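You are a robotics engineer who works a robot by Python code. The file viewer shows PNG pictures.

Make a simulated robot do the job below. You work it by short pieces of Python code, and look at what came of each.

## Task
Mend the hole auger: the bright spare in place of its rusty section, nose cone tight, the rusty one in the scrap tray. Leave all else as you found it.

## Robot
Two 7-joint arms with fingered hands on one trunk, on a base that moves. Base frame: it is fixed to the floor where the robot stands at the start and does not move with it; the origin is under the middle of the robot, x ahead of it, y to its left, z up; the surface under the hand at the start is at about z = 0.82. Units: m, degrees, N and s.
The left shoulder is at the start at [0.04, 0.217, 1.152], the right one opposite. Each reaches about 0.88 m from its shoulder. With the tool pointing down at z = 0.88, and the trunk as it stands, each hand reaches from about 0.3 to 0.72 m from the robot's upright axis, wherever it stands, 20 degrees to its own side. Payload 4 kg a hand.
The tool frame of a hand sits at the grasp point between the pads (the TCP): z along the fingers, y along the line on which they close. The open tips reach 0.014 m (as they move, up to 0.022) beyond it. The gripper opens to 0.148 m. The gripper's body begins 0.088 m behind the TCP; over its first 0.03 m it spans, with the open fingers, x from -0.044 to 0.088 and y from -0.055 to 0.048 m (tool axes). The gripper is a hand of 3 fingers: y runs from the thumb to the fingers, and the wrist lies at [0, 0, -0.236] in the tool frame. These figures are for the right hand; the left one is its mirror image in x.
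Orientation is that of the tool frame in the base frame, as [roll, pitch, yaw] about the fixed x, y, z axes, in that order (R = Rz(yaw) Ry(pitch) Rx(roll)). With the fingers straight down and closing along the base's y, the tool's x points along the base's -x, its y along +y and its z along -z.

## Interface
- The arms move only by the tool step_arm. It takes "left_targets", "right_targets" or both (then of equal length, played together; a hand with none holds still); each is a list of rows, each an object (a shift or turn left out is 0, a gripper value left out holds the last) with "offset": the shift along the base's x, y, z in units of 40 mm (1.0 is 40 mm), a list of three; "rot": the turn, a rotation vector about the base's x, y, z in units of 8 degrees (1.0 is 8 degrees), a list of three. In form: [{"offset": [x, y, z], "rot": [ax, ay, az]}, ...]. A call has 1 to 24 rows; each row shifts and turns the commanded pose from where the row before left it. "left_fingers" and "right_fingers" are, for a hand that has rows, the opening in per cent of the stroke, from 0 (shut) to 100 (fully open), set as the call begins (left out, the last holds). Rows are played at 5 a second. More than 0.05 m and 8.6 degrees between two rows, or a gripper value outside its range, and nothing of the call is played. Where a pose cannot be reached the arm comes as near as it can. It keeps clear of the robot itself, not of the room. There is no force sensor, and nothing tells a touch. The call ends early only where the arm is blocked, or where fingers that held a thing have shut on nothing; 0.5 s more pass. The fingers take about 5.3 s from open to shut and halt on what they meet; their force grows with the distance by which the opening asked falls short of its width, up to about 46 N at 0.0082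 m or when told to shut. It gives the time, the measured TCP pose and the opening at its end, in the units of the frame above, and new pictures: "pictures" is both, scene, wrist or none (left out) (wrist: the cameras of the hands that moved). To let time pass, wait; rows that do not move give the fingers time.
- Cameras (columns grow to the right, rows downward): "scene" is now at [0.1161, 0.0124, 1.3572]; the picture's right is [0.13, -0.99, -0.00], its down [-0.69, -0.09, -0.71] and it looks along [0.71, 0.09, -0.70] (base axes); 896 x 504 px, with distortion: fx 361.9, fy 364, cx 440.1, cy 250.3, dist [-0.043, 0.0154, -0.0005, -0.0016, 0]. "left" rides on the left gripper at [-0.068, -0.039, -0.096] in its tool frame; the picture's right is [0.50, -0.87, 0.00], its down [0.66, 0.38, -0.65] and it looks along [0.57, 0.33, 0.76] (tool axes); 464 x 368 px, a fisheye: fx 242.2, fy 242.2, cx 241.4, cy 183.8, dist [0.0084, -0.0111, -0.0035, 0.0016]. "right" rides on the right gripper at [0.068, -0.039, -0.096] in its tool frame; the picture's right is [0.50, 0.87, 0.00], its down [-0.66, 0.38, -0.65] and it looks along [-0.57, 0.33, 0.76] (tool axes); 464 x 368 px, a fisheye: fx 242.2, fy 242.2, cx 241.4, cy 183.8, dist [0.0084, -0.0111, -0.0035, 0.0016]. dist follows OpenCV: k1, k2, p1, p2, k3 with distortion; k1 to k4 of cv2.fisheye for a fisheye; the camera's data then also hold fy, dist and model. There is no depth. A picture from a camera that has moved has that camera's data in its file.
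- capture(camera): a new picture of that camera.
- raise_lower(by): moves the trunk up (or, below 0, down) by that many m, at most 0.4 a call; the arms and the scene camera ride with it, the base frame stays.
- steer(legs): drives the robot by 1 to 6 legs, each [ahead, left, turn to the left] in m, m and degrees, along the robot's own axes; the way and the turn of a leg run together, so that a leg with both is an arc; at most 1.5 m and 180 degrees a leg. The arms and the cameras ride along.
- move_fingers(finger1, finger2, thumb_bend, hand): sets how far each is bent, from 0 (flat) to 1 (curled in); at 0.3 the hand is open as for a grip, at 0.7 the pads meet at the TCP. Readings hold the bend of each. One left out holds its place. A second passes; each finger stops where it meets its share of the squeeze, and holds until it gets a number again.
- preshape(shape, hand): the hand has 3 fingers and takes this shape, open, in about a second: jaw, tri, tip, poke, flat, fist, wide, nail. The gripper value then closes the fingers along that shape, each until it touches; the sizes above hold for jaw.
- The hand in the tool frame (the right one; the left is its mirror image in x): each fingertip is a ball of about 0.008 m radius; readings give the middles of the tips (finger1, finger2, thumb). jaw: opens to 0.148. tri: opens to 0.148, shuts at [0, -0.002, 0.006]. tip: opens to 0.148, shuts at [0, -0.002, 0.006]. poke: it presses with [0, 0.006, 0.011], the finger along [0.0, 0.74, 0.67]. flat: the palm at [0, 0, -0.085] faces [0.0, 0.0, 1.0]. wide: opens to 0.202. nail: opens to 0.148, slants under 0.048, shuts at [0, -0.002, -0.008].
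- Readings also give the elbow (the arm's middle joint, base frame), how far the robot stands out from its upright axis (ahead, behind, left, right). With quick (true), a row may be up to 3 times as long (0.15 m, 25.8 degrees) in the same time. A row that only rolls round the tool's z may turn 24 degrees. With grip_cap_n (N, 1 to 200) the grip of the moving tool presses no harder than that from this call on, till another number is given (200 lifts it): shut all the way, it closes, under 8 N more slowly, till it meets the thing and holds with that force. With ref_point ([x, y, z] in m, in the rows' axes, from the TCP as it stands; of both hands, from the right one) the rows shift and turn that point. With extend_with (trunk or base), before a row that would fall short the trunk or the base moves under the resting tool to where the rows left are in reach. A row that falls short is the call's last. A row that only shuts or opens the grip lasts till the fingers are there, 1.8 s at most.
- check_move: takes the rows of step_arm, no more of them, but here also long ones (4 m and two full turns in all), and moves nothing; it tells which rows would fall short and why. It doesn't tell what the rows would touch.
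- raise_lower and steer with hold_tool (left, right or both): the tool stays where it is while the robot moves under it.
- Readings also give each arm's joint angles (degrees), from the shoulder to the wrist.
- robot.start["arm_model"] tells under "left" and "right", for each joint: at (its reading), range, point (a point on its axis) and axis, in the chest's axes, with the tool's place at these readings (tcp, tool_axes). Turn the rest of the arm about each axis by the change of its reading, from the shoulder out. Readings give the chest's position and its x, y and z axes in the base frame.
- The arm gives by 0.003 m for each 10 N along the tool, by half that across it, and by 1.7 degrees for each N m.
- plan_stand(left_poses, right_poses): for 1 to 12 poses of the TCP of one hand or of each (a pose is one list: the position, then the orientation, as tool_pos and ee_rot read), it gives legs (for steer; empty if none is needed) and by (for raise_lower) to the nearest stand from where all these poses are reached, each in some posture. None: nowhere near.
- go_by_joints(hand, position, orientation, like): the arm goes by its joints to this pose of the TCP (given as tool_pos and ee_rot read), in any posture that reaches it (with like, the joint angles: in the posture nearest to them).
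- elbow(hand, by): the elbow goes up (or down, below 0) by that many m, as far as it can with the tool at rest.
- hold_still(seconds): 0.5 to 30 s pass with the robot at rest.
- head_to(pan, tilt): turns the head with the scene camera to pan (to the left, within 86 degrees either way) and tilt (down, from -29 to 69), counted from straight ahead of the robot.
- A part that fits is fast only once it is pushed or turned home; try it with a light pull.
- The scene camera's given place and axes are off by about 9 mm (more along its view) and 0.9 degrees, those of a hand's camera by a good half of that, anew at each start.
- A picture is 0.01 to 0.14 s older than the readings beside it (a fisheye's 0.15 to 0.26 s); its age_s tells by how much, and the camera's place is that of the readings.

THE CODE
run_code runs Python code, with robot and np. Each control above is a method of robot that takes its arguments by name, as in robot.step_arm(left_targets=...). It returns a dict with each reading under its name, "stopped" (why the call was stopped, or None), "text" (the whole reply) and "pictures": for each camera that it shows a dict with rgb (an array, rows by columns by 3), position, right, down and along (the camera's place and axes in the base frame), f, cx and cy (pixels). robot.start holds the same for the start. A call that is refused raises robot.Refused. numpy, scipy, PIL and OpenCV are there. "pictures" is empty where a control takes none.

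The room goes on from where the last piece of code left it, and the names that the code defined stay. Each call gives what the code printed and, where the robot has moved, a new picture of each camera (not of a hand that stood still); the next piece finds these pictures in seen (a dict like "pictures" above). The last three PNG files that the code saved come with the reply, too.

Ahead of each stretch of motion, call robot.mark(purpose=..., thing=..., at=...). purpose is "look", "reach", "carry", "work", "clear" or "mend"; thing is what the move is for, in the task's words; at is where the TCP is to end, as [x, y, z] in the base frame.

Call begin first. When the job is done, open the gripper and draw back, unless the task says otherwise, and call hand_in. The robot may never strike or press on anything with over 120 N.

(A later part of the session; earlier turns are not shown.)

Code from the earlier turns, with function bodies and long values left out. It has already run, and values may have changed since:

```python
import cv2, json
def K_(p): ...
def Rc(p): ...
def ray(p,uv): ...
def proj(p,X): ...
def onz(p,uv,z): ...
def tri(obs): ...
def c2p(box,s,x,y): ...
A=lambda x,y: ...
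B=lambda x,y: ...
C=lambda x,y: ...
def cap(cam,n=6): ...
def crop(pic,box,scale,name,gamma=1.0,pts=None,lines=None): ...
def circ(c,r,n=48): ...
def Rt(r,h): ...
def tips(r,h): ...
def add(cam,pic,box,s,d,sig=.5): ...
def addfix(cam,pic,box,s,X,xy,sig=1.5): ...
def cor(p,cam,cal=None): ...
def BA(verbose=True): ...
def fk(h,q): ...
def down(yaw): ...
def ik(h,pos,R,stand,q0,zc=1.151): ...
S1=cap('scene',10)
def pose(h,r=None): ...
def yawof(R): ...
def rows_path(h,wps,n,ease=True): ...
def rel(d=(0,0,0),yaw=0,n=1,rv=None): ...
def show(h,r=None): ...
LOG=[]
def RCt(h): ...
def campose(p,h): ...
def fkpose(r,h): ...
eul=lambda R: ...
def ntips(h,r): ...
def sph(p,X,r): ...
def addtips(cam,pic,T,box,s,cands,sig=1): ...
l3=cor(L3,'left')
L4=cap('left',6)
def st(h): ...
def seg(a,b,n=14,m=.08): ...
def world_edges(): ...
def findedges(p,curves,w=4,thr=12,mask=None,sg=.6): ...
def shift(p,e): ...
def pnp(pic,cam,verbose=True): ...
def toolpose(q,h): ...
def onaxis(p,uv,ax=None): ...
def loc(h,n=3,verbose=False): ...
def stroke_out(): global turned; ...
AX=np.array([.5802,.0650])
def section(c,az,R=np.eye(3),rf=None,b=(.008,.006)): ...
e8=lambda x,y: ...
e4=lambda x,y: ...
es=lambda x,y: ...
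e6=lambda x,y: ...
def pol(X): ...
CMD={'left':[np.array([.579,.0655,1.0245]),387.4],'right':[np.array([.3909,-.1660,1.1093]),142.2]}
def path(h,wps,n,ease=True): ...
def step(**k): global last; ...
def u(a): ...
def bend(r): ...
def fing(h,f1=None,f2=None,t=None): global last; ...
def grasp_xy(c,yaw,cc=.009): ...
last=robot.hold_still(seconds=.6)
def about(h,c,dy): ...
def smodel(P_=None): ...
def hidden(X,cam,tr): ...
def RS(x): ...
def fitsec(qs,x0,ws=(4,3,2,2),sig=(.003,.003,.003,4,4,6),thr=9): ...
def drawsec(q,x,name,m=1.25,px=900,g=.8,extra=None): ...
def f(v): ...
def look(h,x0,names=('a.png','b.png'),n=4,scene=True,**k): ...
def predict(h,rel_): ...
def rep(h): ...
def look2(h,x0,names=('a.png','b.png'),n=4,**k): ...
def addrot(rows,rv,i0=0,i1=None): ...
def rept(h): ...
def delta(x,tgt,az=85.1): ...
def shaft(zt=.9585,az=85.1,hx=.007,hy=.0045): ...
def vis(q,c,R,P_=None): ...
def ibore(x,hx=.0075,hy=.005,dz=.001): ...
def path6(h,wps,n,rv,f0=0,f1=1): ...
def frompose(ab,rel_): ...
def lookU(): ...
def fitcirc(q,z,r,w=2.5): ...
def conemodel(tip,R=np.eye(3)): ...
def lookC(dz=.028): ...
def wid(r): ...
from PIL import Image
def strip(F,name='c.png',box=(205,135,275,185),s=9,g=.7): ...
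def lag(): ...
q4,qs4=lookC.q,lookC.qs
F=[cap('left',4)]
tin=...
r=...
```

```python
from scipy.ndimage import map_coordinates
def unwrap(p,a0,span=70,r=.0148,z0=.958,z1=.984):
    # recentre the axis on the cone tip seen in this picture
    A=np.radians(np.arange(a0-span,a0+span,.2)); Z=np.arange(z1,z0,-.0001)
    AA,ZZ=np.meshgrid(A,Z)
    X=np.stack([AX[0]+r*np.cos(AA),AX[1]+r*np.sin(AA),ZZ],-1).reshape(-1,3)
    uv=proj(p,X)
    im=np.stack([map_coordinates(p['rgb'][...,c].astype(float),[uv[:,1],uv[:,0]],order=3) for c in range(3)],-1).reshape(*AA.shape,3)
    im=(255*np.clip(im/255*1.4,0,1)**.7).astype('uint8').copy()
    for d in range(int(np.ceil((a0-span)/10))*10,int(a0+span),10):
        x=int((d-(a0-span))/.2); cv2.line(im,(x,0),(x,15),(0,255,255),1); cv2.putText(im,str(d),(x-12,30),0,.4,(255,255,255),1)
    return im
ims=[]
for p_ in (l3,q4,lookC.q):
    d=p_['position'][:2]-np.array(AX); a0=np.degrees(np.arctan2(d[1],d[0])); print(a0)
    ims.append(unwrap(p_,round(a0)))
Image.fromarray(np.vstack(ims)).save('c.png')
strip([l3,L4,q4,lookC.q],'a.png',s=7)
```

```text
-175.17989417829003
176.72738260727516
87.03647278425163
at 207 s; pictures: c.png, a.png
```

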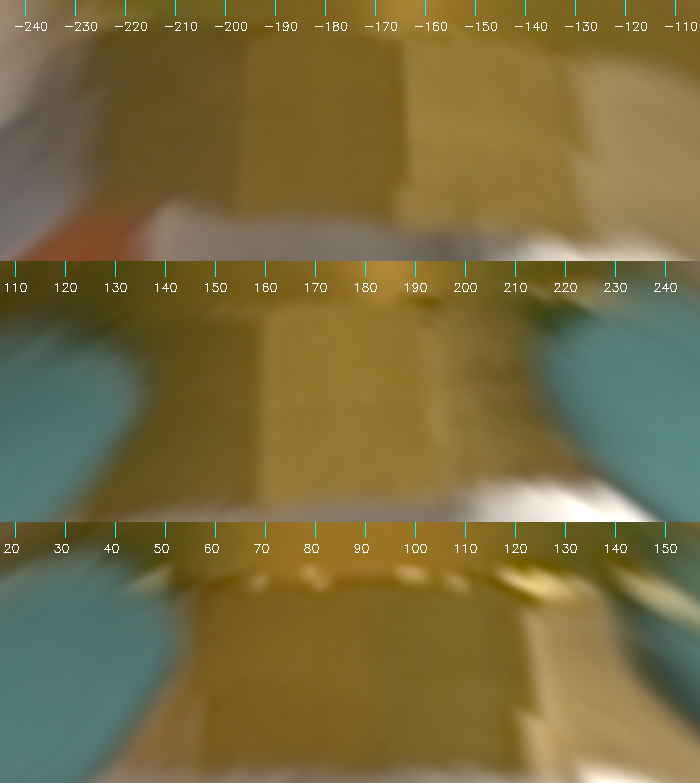

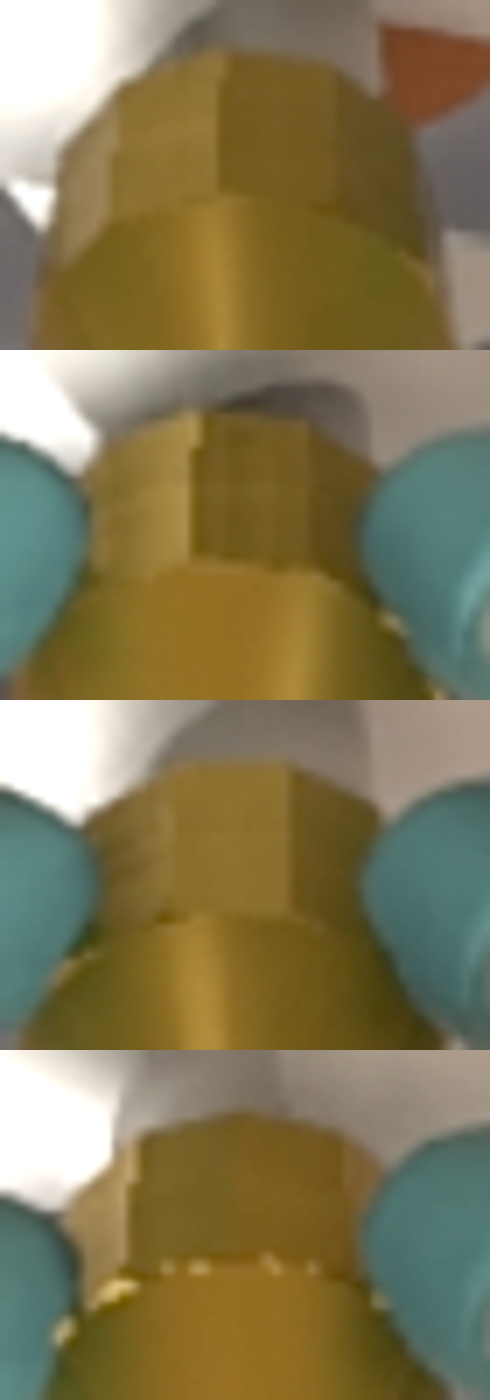

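```python
G=[lookC.q]
for i in range(2):
    step(left_targets=rel(yaw=-10,n=2)+rel(n=1),left_fingers=0,grip_cap_n=46); tin+=10
    q,a,b=loc('left',4); G.append(q); print(tin,'lag',lag())
    if last['stopped']: break
ims=[unwrap(p_,80) for p_ in G]
Image.fromarray(np.vstack(ims)).save('c.png')
strip(G,'a.png',box=(195,130,285,190),s=6)
```

```text
t 208.0 stopped None left [0.5793, 0.0644, 0.9802] [179.7, 0.1, -71.7] w 0.0272 bend [0.65, 0.64, 0.63] 
  tips [[-0.0131, 0.012, 0.0037], [0.0195, 0.0066, 0.0054], [-0.0004, -0.0187, 0.0052]] q [90.7, 36.3, -78.2, 115.1, -128.4, 125.6, 91.3]
   cmd [array([0.5803, 0.0644, 0.9795]), np.float64(287.4)]
   loc left [0.5806 0.0664 0.9801] [179.73   0.07 -71.47]
1540 lag 0.9000000000000341
t 209.2 stopped None left [0.5795, 0.0642, 0.9802] [179.9, 0.1, -81.4] w 0.0273 bend [0.65, 0.64, 0.63] 
  tips [[-0.0146, 0.0132, 0.0043], [0.0187, 0.0078, 0.0042], [-0.0004, -0.0187, 0.0052]] q [91.9, 36.4, -79.8, 115.2, -127.0, 123.8, 82.6]
   cmd [array([0.5803, 0.0644, 0.9795]), np.float64(277.4)]
   loc left [0.5806 0.0661 0.9795] [179.91   0.17 -81.37]
1550 lag 1.2000000000000455
at 209 s; pictures: scene, left, c.png, a.png
```

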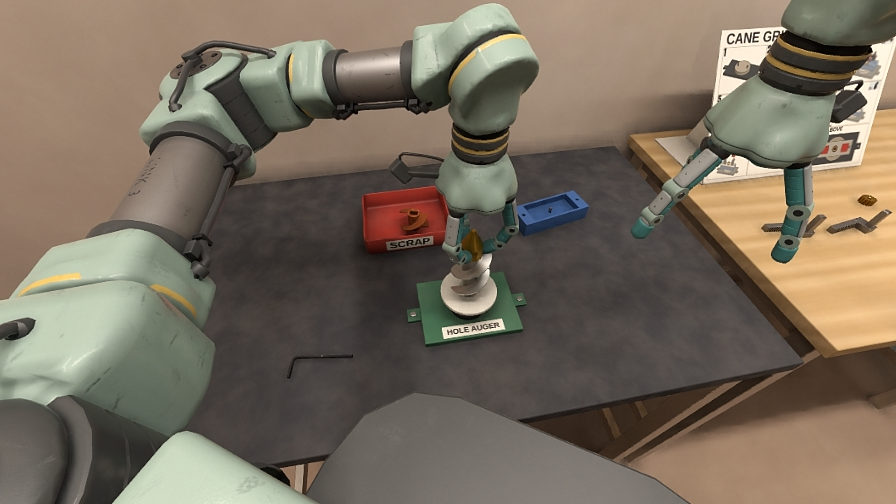

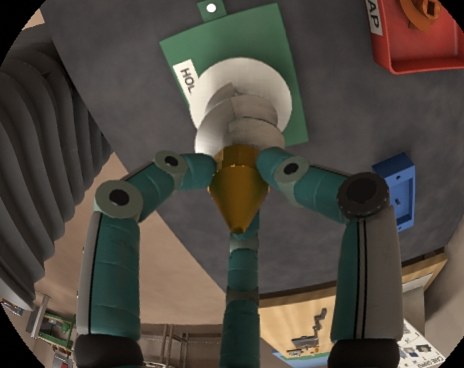

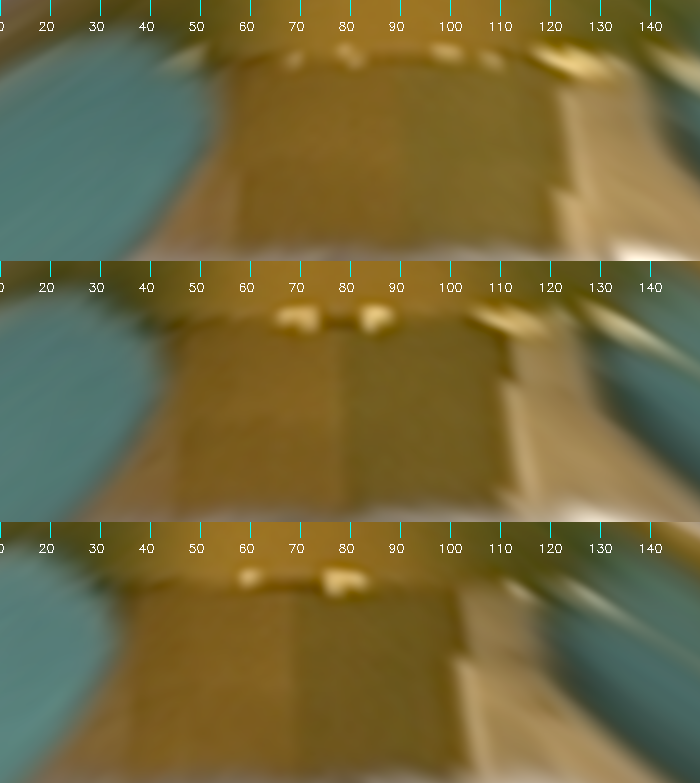

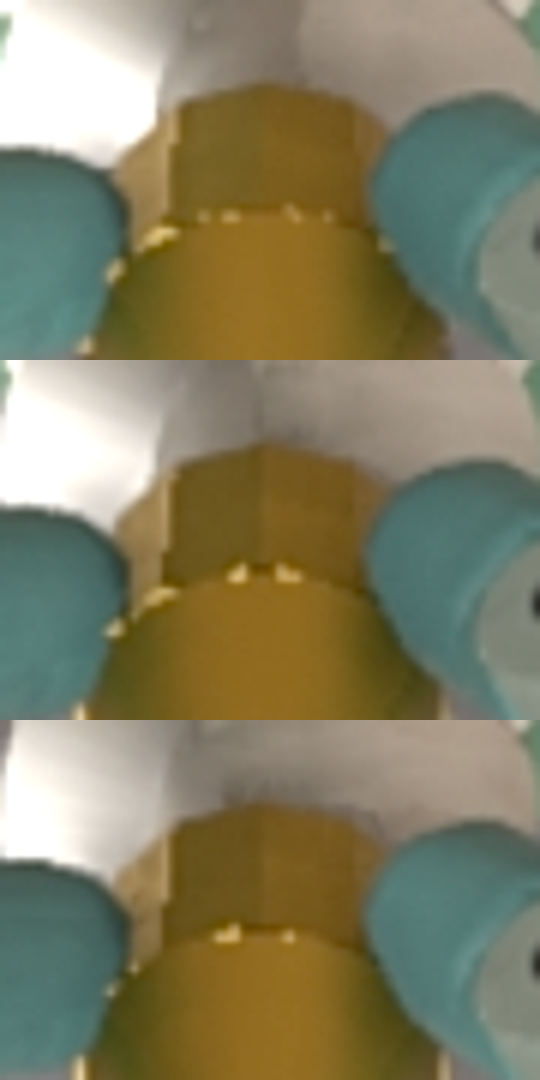

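```python
G=[G[-1]]
for i in range(2):
    step(left_targets=rel(yaw=-10,n=2)+rel(n=1)); tin+=10
    q,a,b=loc('left',4); G.append(q); print(tin,'lag',lag())
    if last['stopped'] or lag()>2.5: break
ims=[unwrap(p_,60) for p_ in G]
Image.fromarray(np.vstack(ims)).save('c.png')
strip(G,'a.png',box=(195,130,285,190),s=6)
```

```text
t 210.4 stopped None left [0.5798, 0.064, 0.9802] [179.7, 0.1, -90.8] w 0.0273 bend [0.65, 0.64, 0.63] 
  tips [[-0.015, 0.012, 0.0045], [0.0187, 0.0078, 0.0042], [-0.0004, -0.0187, 0.0052]] q [93.0, 36.6, -81.2, 115.2, -125.5, 122.1, 73.9]
   cmd [array([0.5803, 0.0644, 0.9795]), np.float64(267.4)]
   loc left [0.5806 0.0657 0.9792] [179.82   0.24 -90.88]
1560 lag 1.8000000000000114
t 211.6 stopped None left [0.5793, 0.0583, 0.981] [-179.7, 0.0, -101.7] w 0.0273 bend [0.62, 0.67, 0.63] 
  tips [[-0.018, 0.0151, 0.005], [0.016, 0.0062, 0.0044], [-0.0002, -0.0191, 0.0033]] q [94.2, 36.3, -82.8, 115.1, -124.3, 120.2, 64.5]
   cmd [array([0.5803, 0.0644, 0.9795]), np.float64(257.4)]
   loc left [0.5799 0.0607 0.9802] [-179.85   -0.07 -101.69]
1570 lag 0.9000000000000341
at 212 s; pictures: scene, left, c.png, a.png
```

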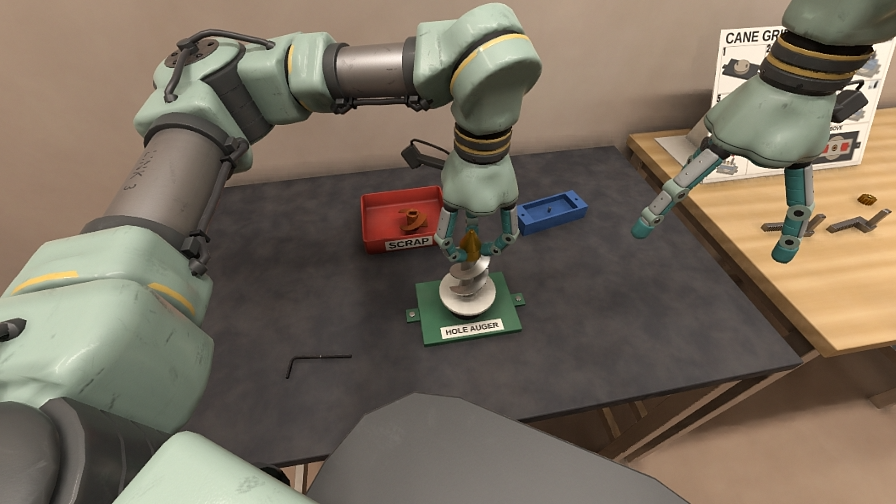

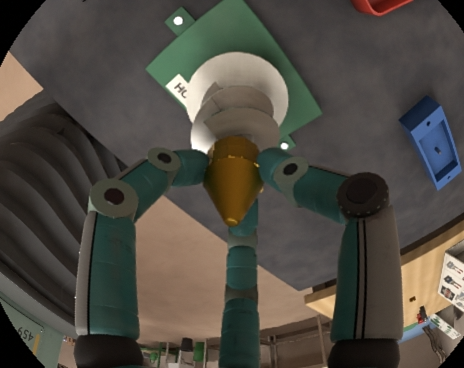

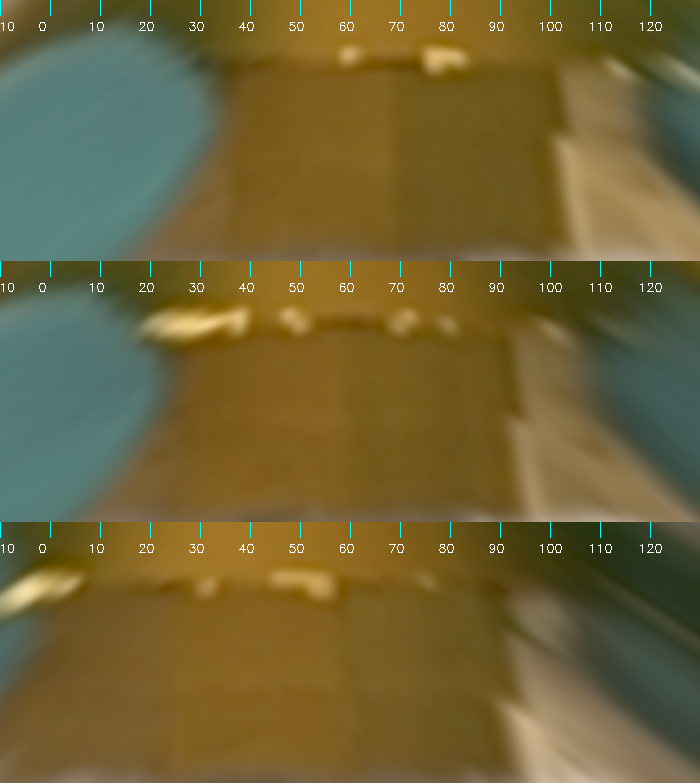

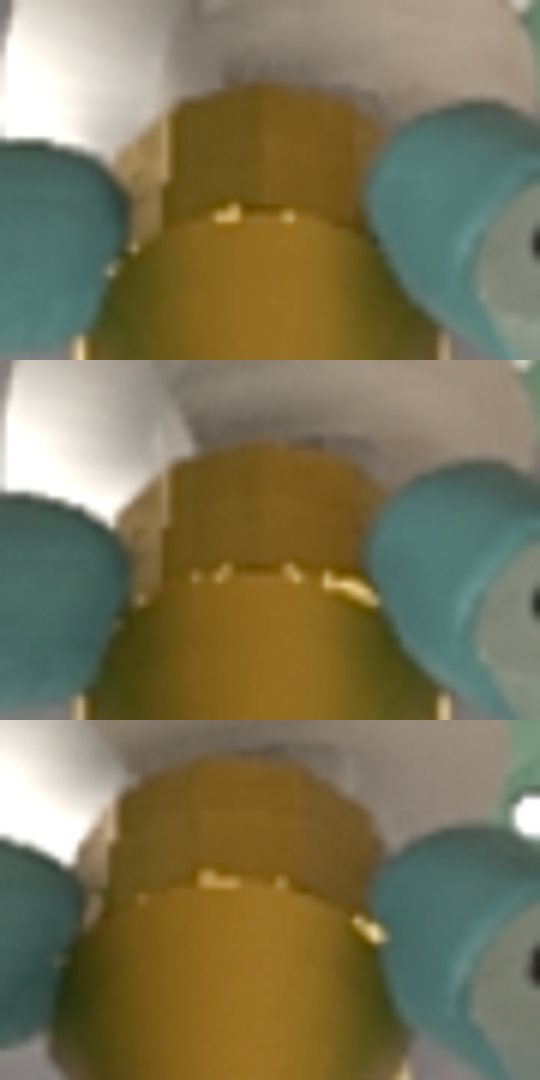

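```python
G=[G[1]]
step(left_targets=rel(n=1)+rel((0,0,.003),n=2)+rel(n=1),left_fingers=0,grip_cap_n=15)
q,a,b=loc('left',4);G.append(q)
qsP=pnp(cap('scene',4),'scene',False)
robot.mark(purpose='clear',thing='nose cone',at=[.56,.22,1.09])
r=step(left_targets=rel(n=1),left_fingers=45)
q,a,b=loc('left',4);G.append(q)
ims=[unwrap(p_,60) for p_ in G]
Image.fromarray(np.vstack(ims)).save('c.png')
M=conemodel(np.array([*AX,1.0067]))
crop(q,(185,105,295,250),7,'a.png',.75,lines=[proj(q,l) for l in M])
crop(qsP,(440,210,505,285),13,'b.png',.75,lines=[proj(qsP,l) for l in M])
```

```text
t 213.0 stopped None left [0.5829, 0.0663, 0.9862] [-179.7, -0.1, -102.4] w 0.0074 bend [0.75, 0.77, 0.66] 
  tips [[-0.0067, -0.0121, -0.0026], [-0.0107, 0.0129, -0.0059], [0.0008, -0.0184, 0.007]] q [95.0, 36.9, -82.7, 115.2, -123.9, 120.5, 63.0]
   cmd [array([0.5803, 0.0644, 0.9825]), np.float64(257.4)]
   loc left [0.5833 0.0676 0.9851] [-179.61   -0.29 -102.48]
t 214.5 stopped None left [0.5805, 0.0633, 0.9831] [-179.9, -0.1, -102.4] w 0.0669 bend [0.52, 0.52, 0.52] 
  tips [[-0.0357, 0.021, 0.0058], [0.036, 0.0209, 0.0057], [0.0001, -0.0409, 0.0054]] q [94.7, 36.7, -82.7, 115.2, -123.8, 120.4, 63.5]
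   cmd [array([0.5803, 0.0644, 0.9825]), np.float64(257.4)]
   loc left [0.5797 0.0651 0.9841] [-179.9    -0.1  -102.35]
at 214 s; pictures: scene, left, c.png, a.png, b.png
```

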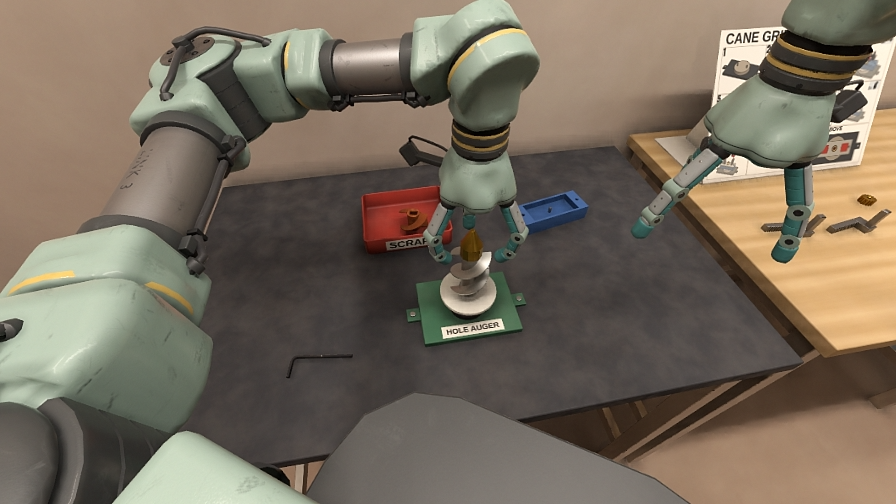

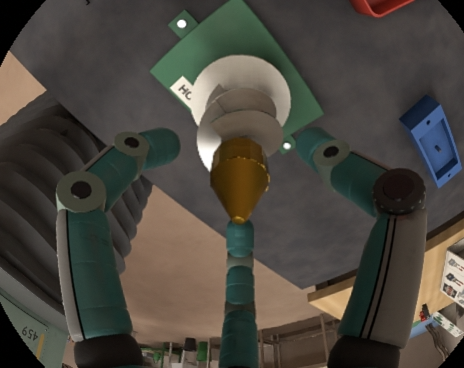

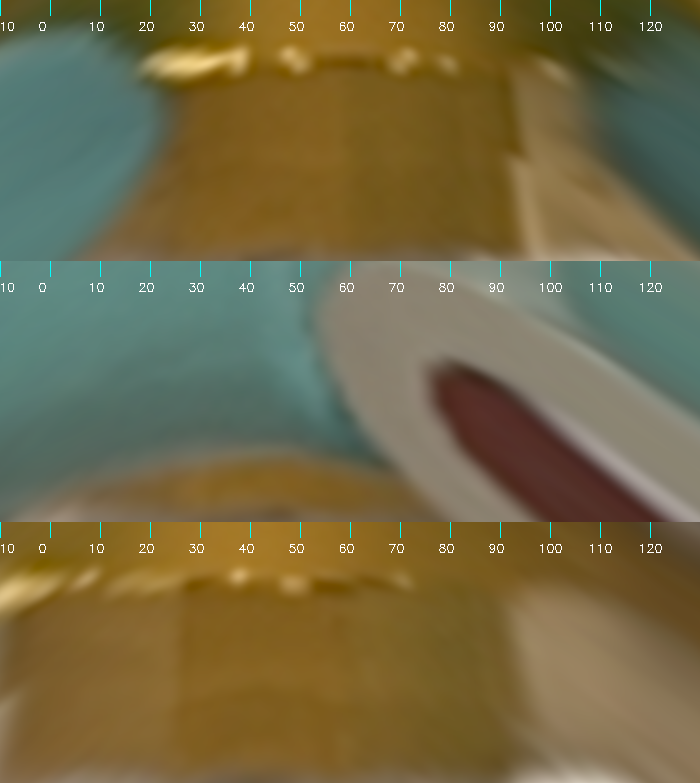

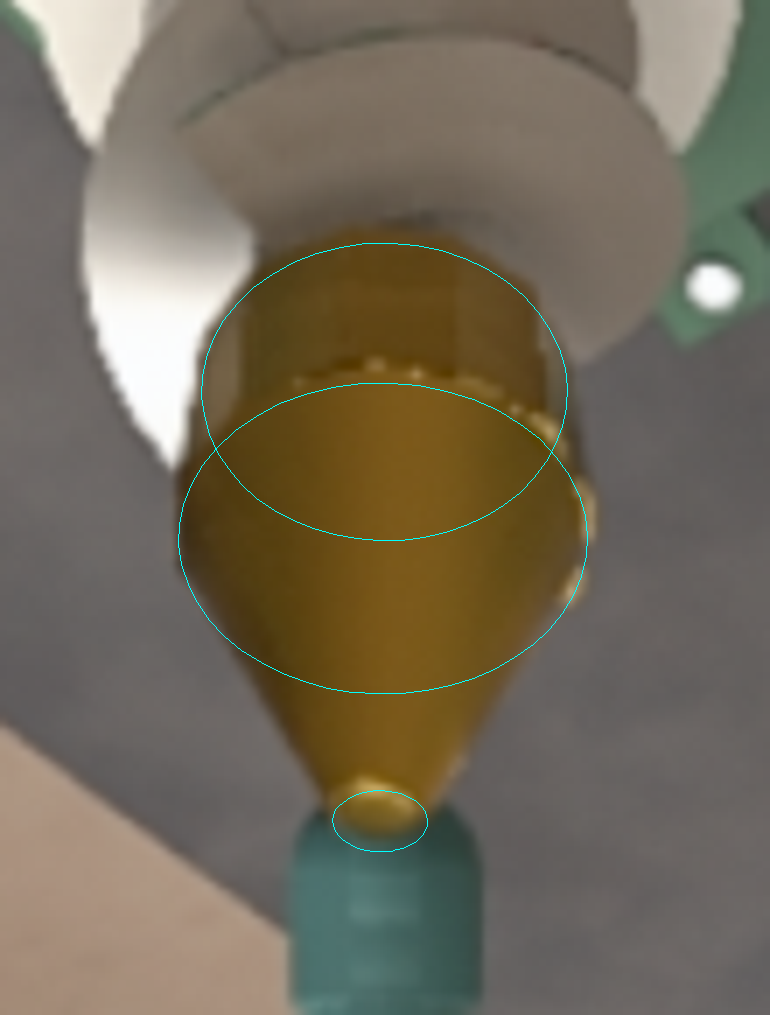

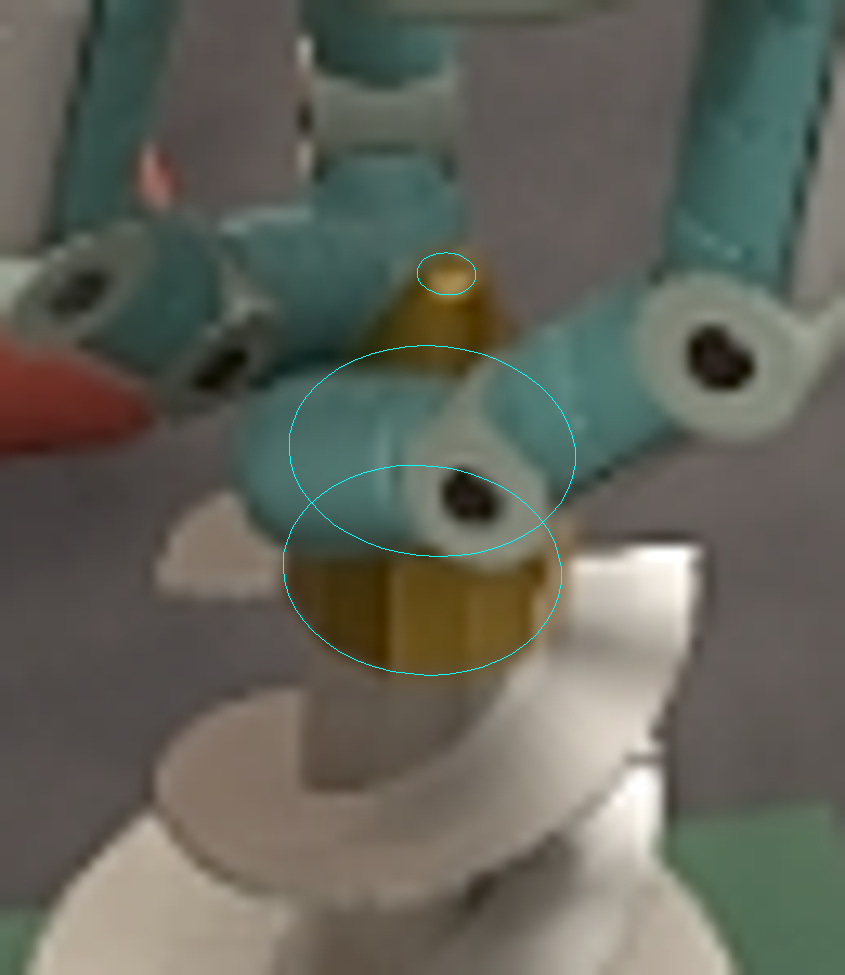

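```python
rows=path('left',[(.4,(.5803,.0644,1.05),257.4),(1,(.54,.24,1.09),257.4)],12)
print(np.cumsum([np.array(r['offset'])*.04 for r in rows],0)+CMD['left'][0])
ck=robot.check_move(left_targets=rows); print(ck['text'] if isinstance(ck,dict) else ck)
```

```text
[[0.5803 0.0644 0.9932]
 [0.5803 0.0644 1.007 ]
 [0.5803 0.0644 1.0224]
 [0.5803 0.0644 1.0373]
 [0.5803 0.0644 1.0496]
 [0.5788 0.0709 1.0597]
 [0.5744 0.09   1.0692]
 [0.5679 0.1183 1.0772]
 [0.5603 0.1516 1.0833]
 [0.5525 0.1856 1.0873]
 [0.5455 0.2162 1.0893]
 [0.54   0.24   1.09  ]]
every row is in reach
left fingertips at the last pose, as now bent (base frame): [[0.527, 0.279, 1.086], [0.511, 0.208, 1.086], [0.579, 0.23, 1.086]]
at 214 s; pictures: scene
```

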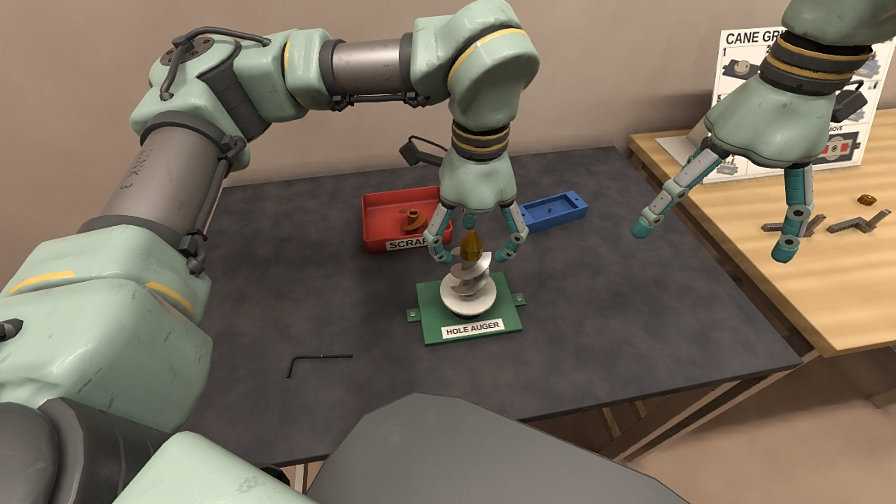

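```python
robot.mark(purpose='clear',thing='nose cone',at=[.54,.24,1.09])
step(left_targets=rows,left_fingers=100)
qs=pnp(cap('scene',6),'scene',False)
M=conemodel(np.array([*AX,1.0067]))
crop(qs,(340,170,600,360),4,'a.png',.8)
crop(qs,(425,215,515,325),9,'b.png',.8,lines=[proj(qs,l) for l in M])
try:
    s1p=pnp(S1,'scene',False)
    crop(s1p,(425,215,515,325),9,'c.png',.8,lines=[proj(s1p,l) for l in M])
except Exception as e: print(e)
```

```text
t 217.4 stopped None left [0.5389, 0.2402, 1.0921] [-179.9, -0.2, -102.3] w 0.1465 bend [0.3, 0.3, 0.31] 
  tips [[-0.0711, 0.0407, 0.0057], [0.0705, 0.0412, 0.0047], [-0.0005, -0.0814, 0.0059]] q [111.0, 59.6, -72.2, 135.6, -106.1, 134.4, 58.0]
   cmd [array([0.54, 0.24, 1.09]), np.float64(257.4)]
at 217 s; pictures: scene, left, a.png, b.png, c.png
```

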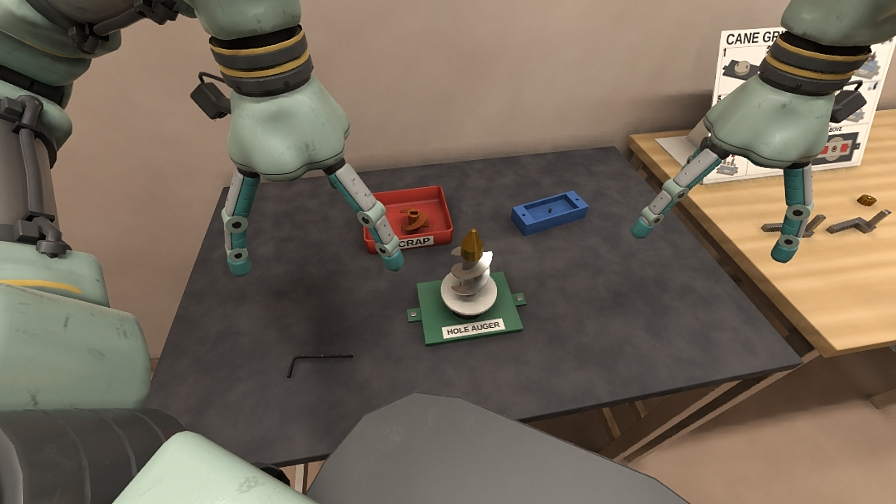

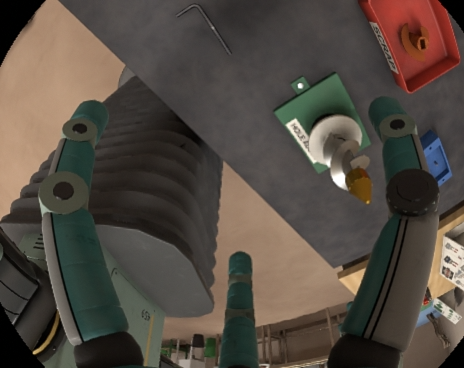

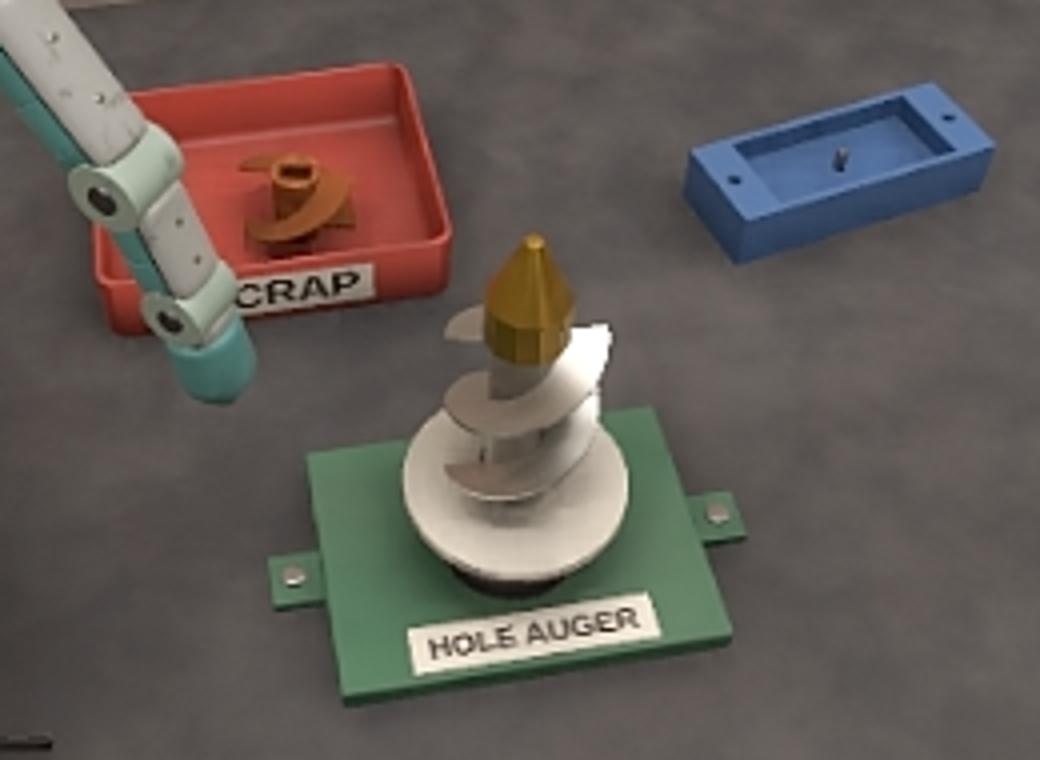

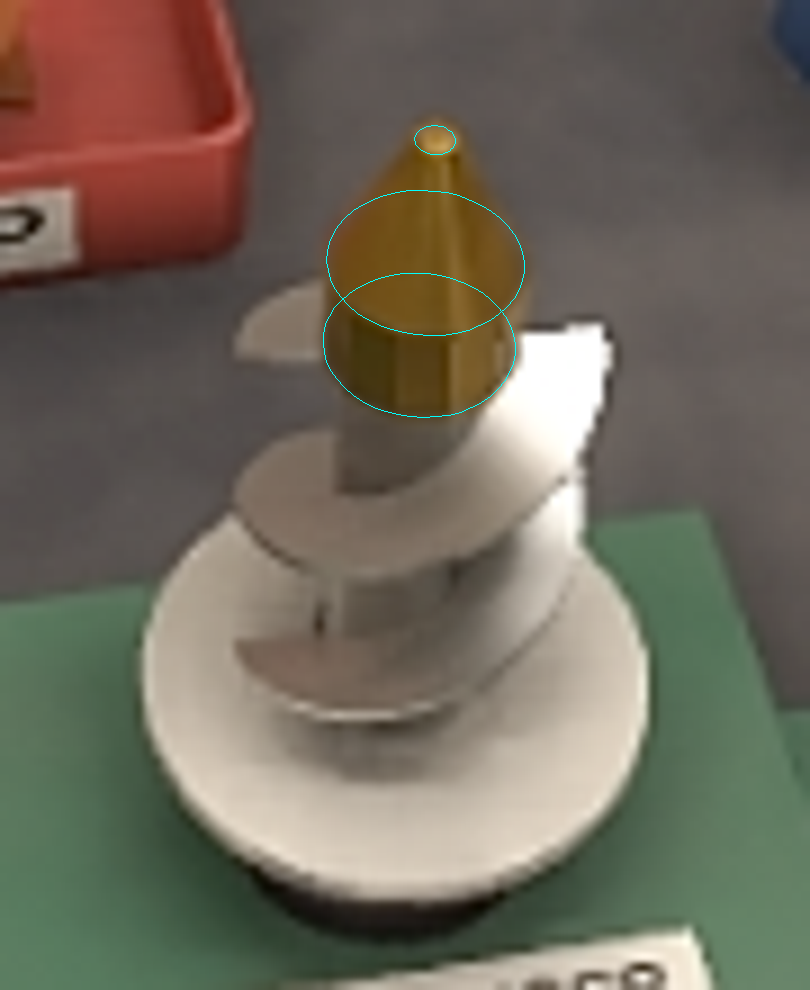

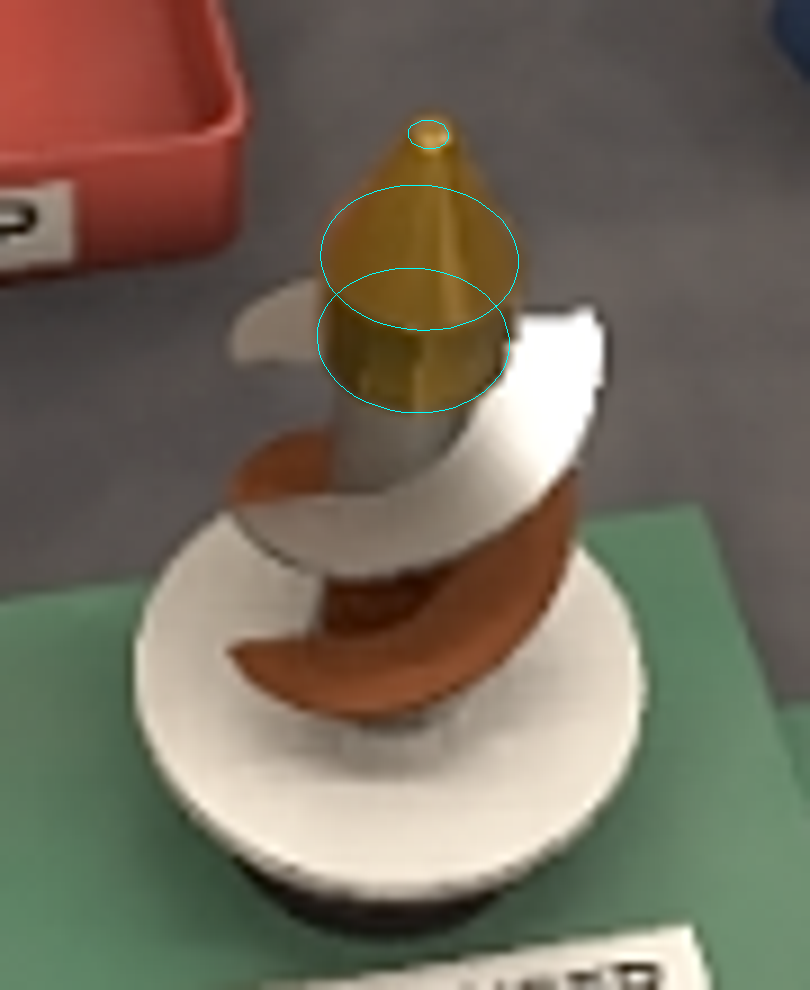

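Request:
hand_in()

```text
Handed in.
```

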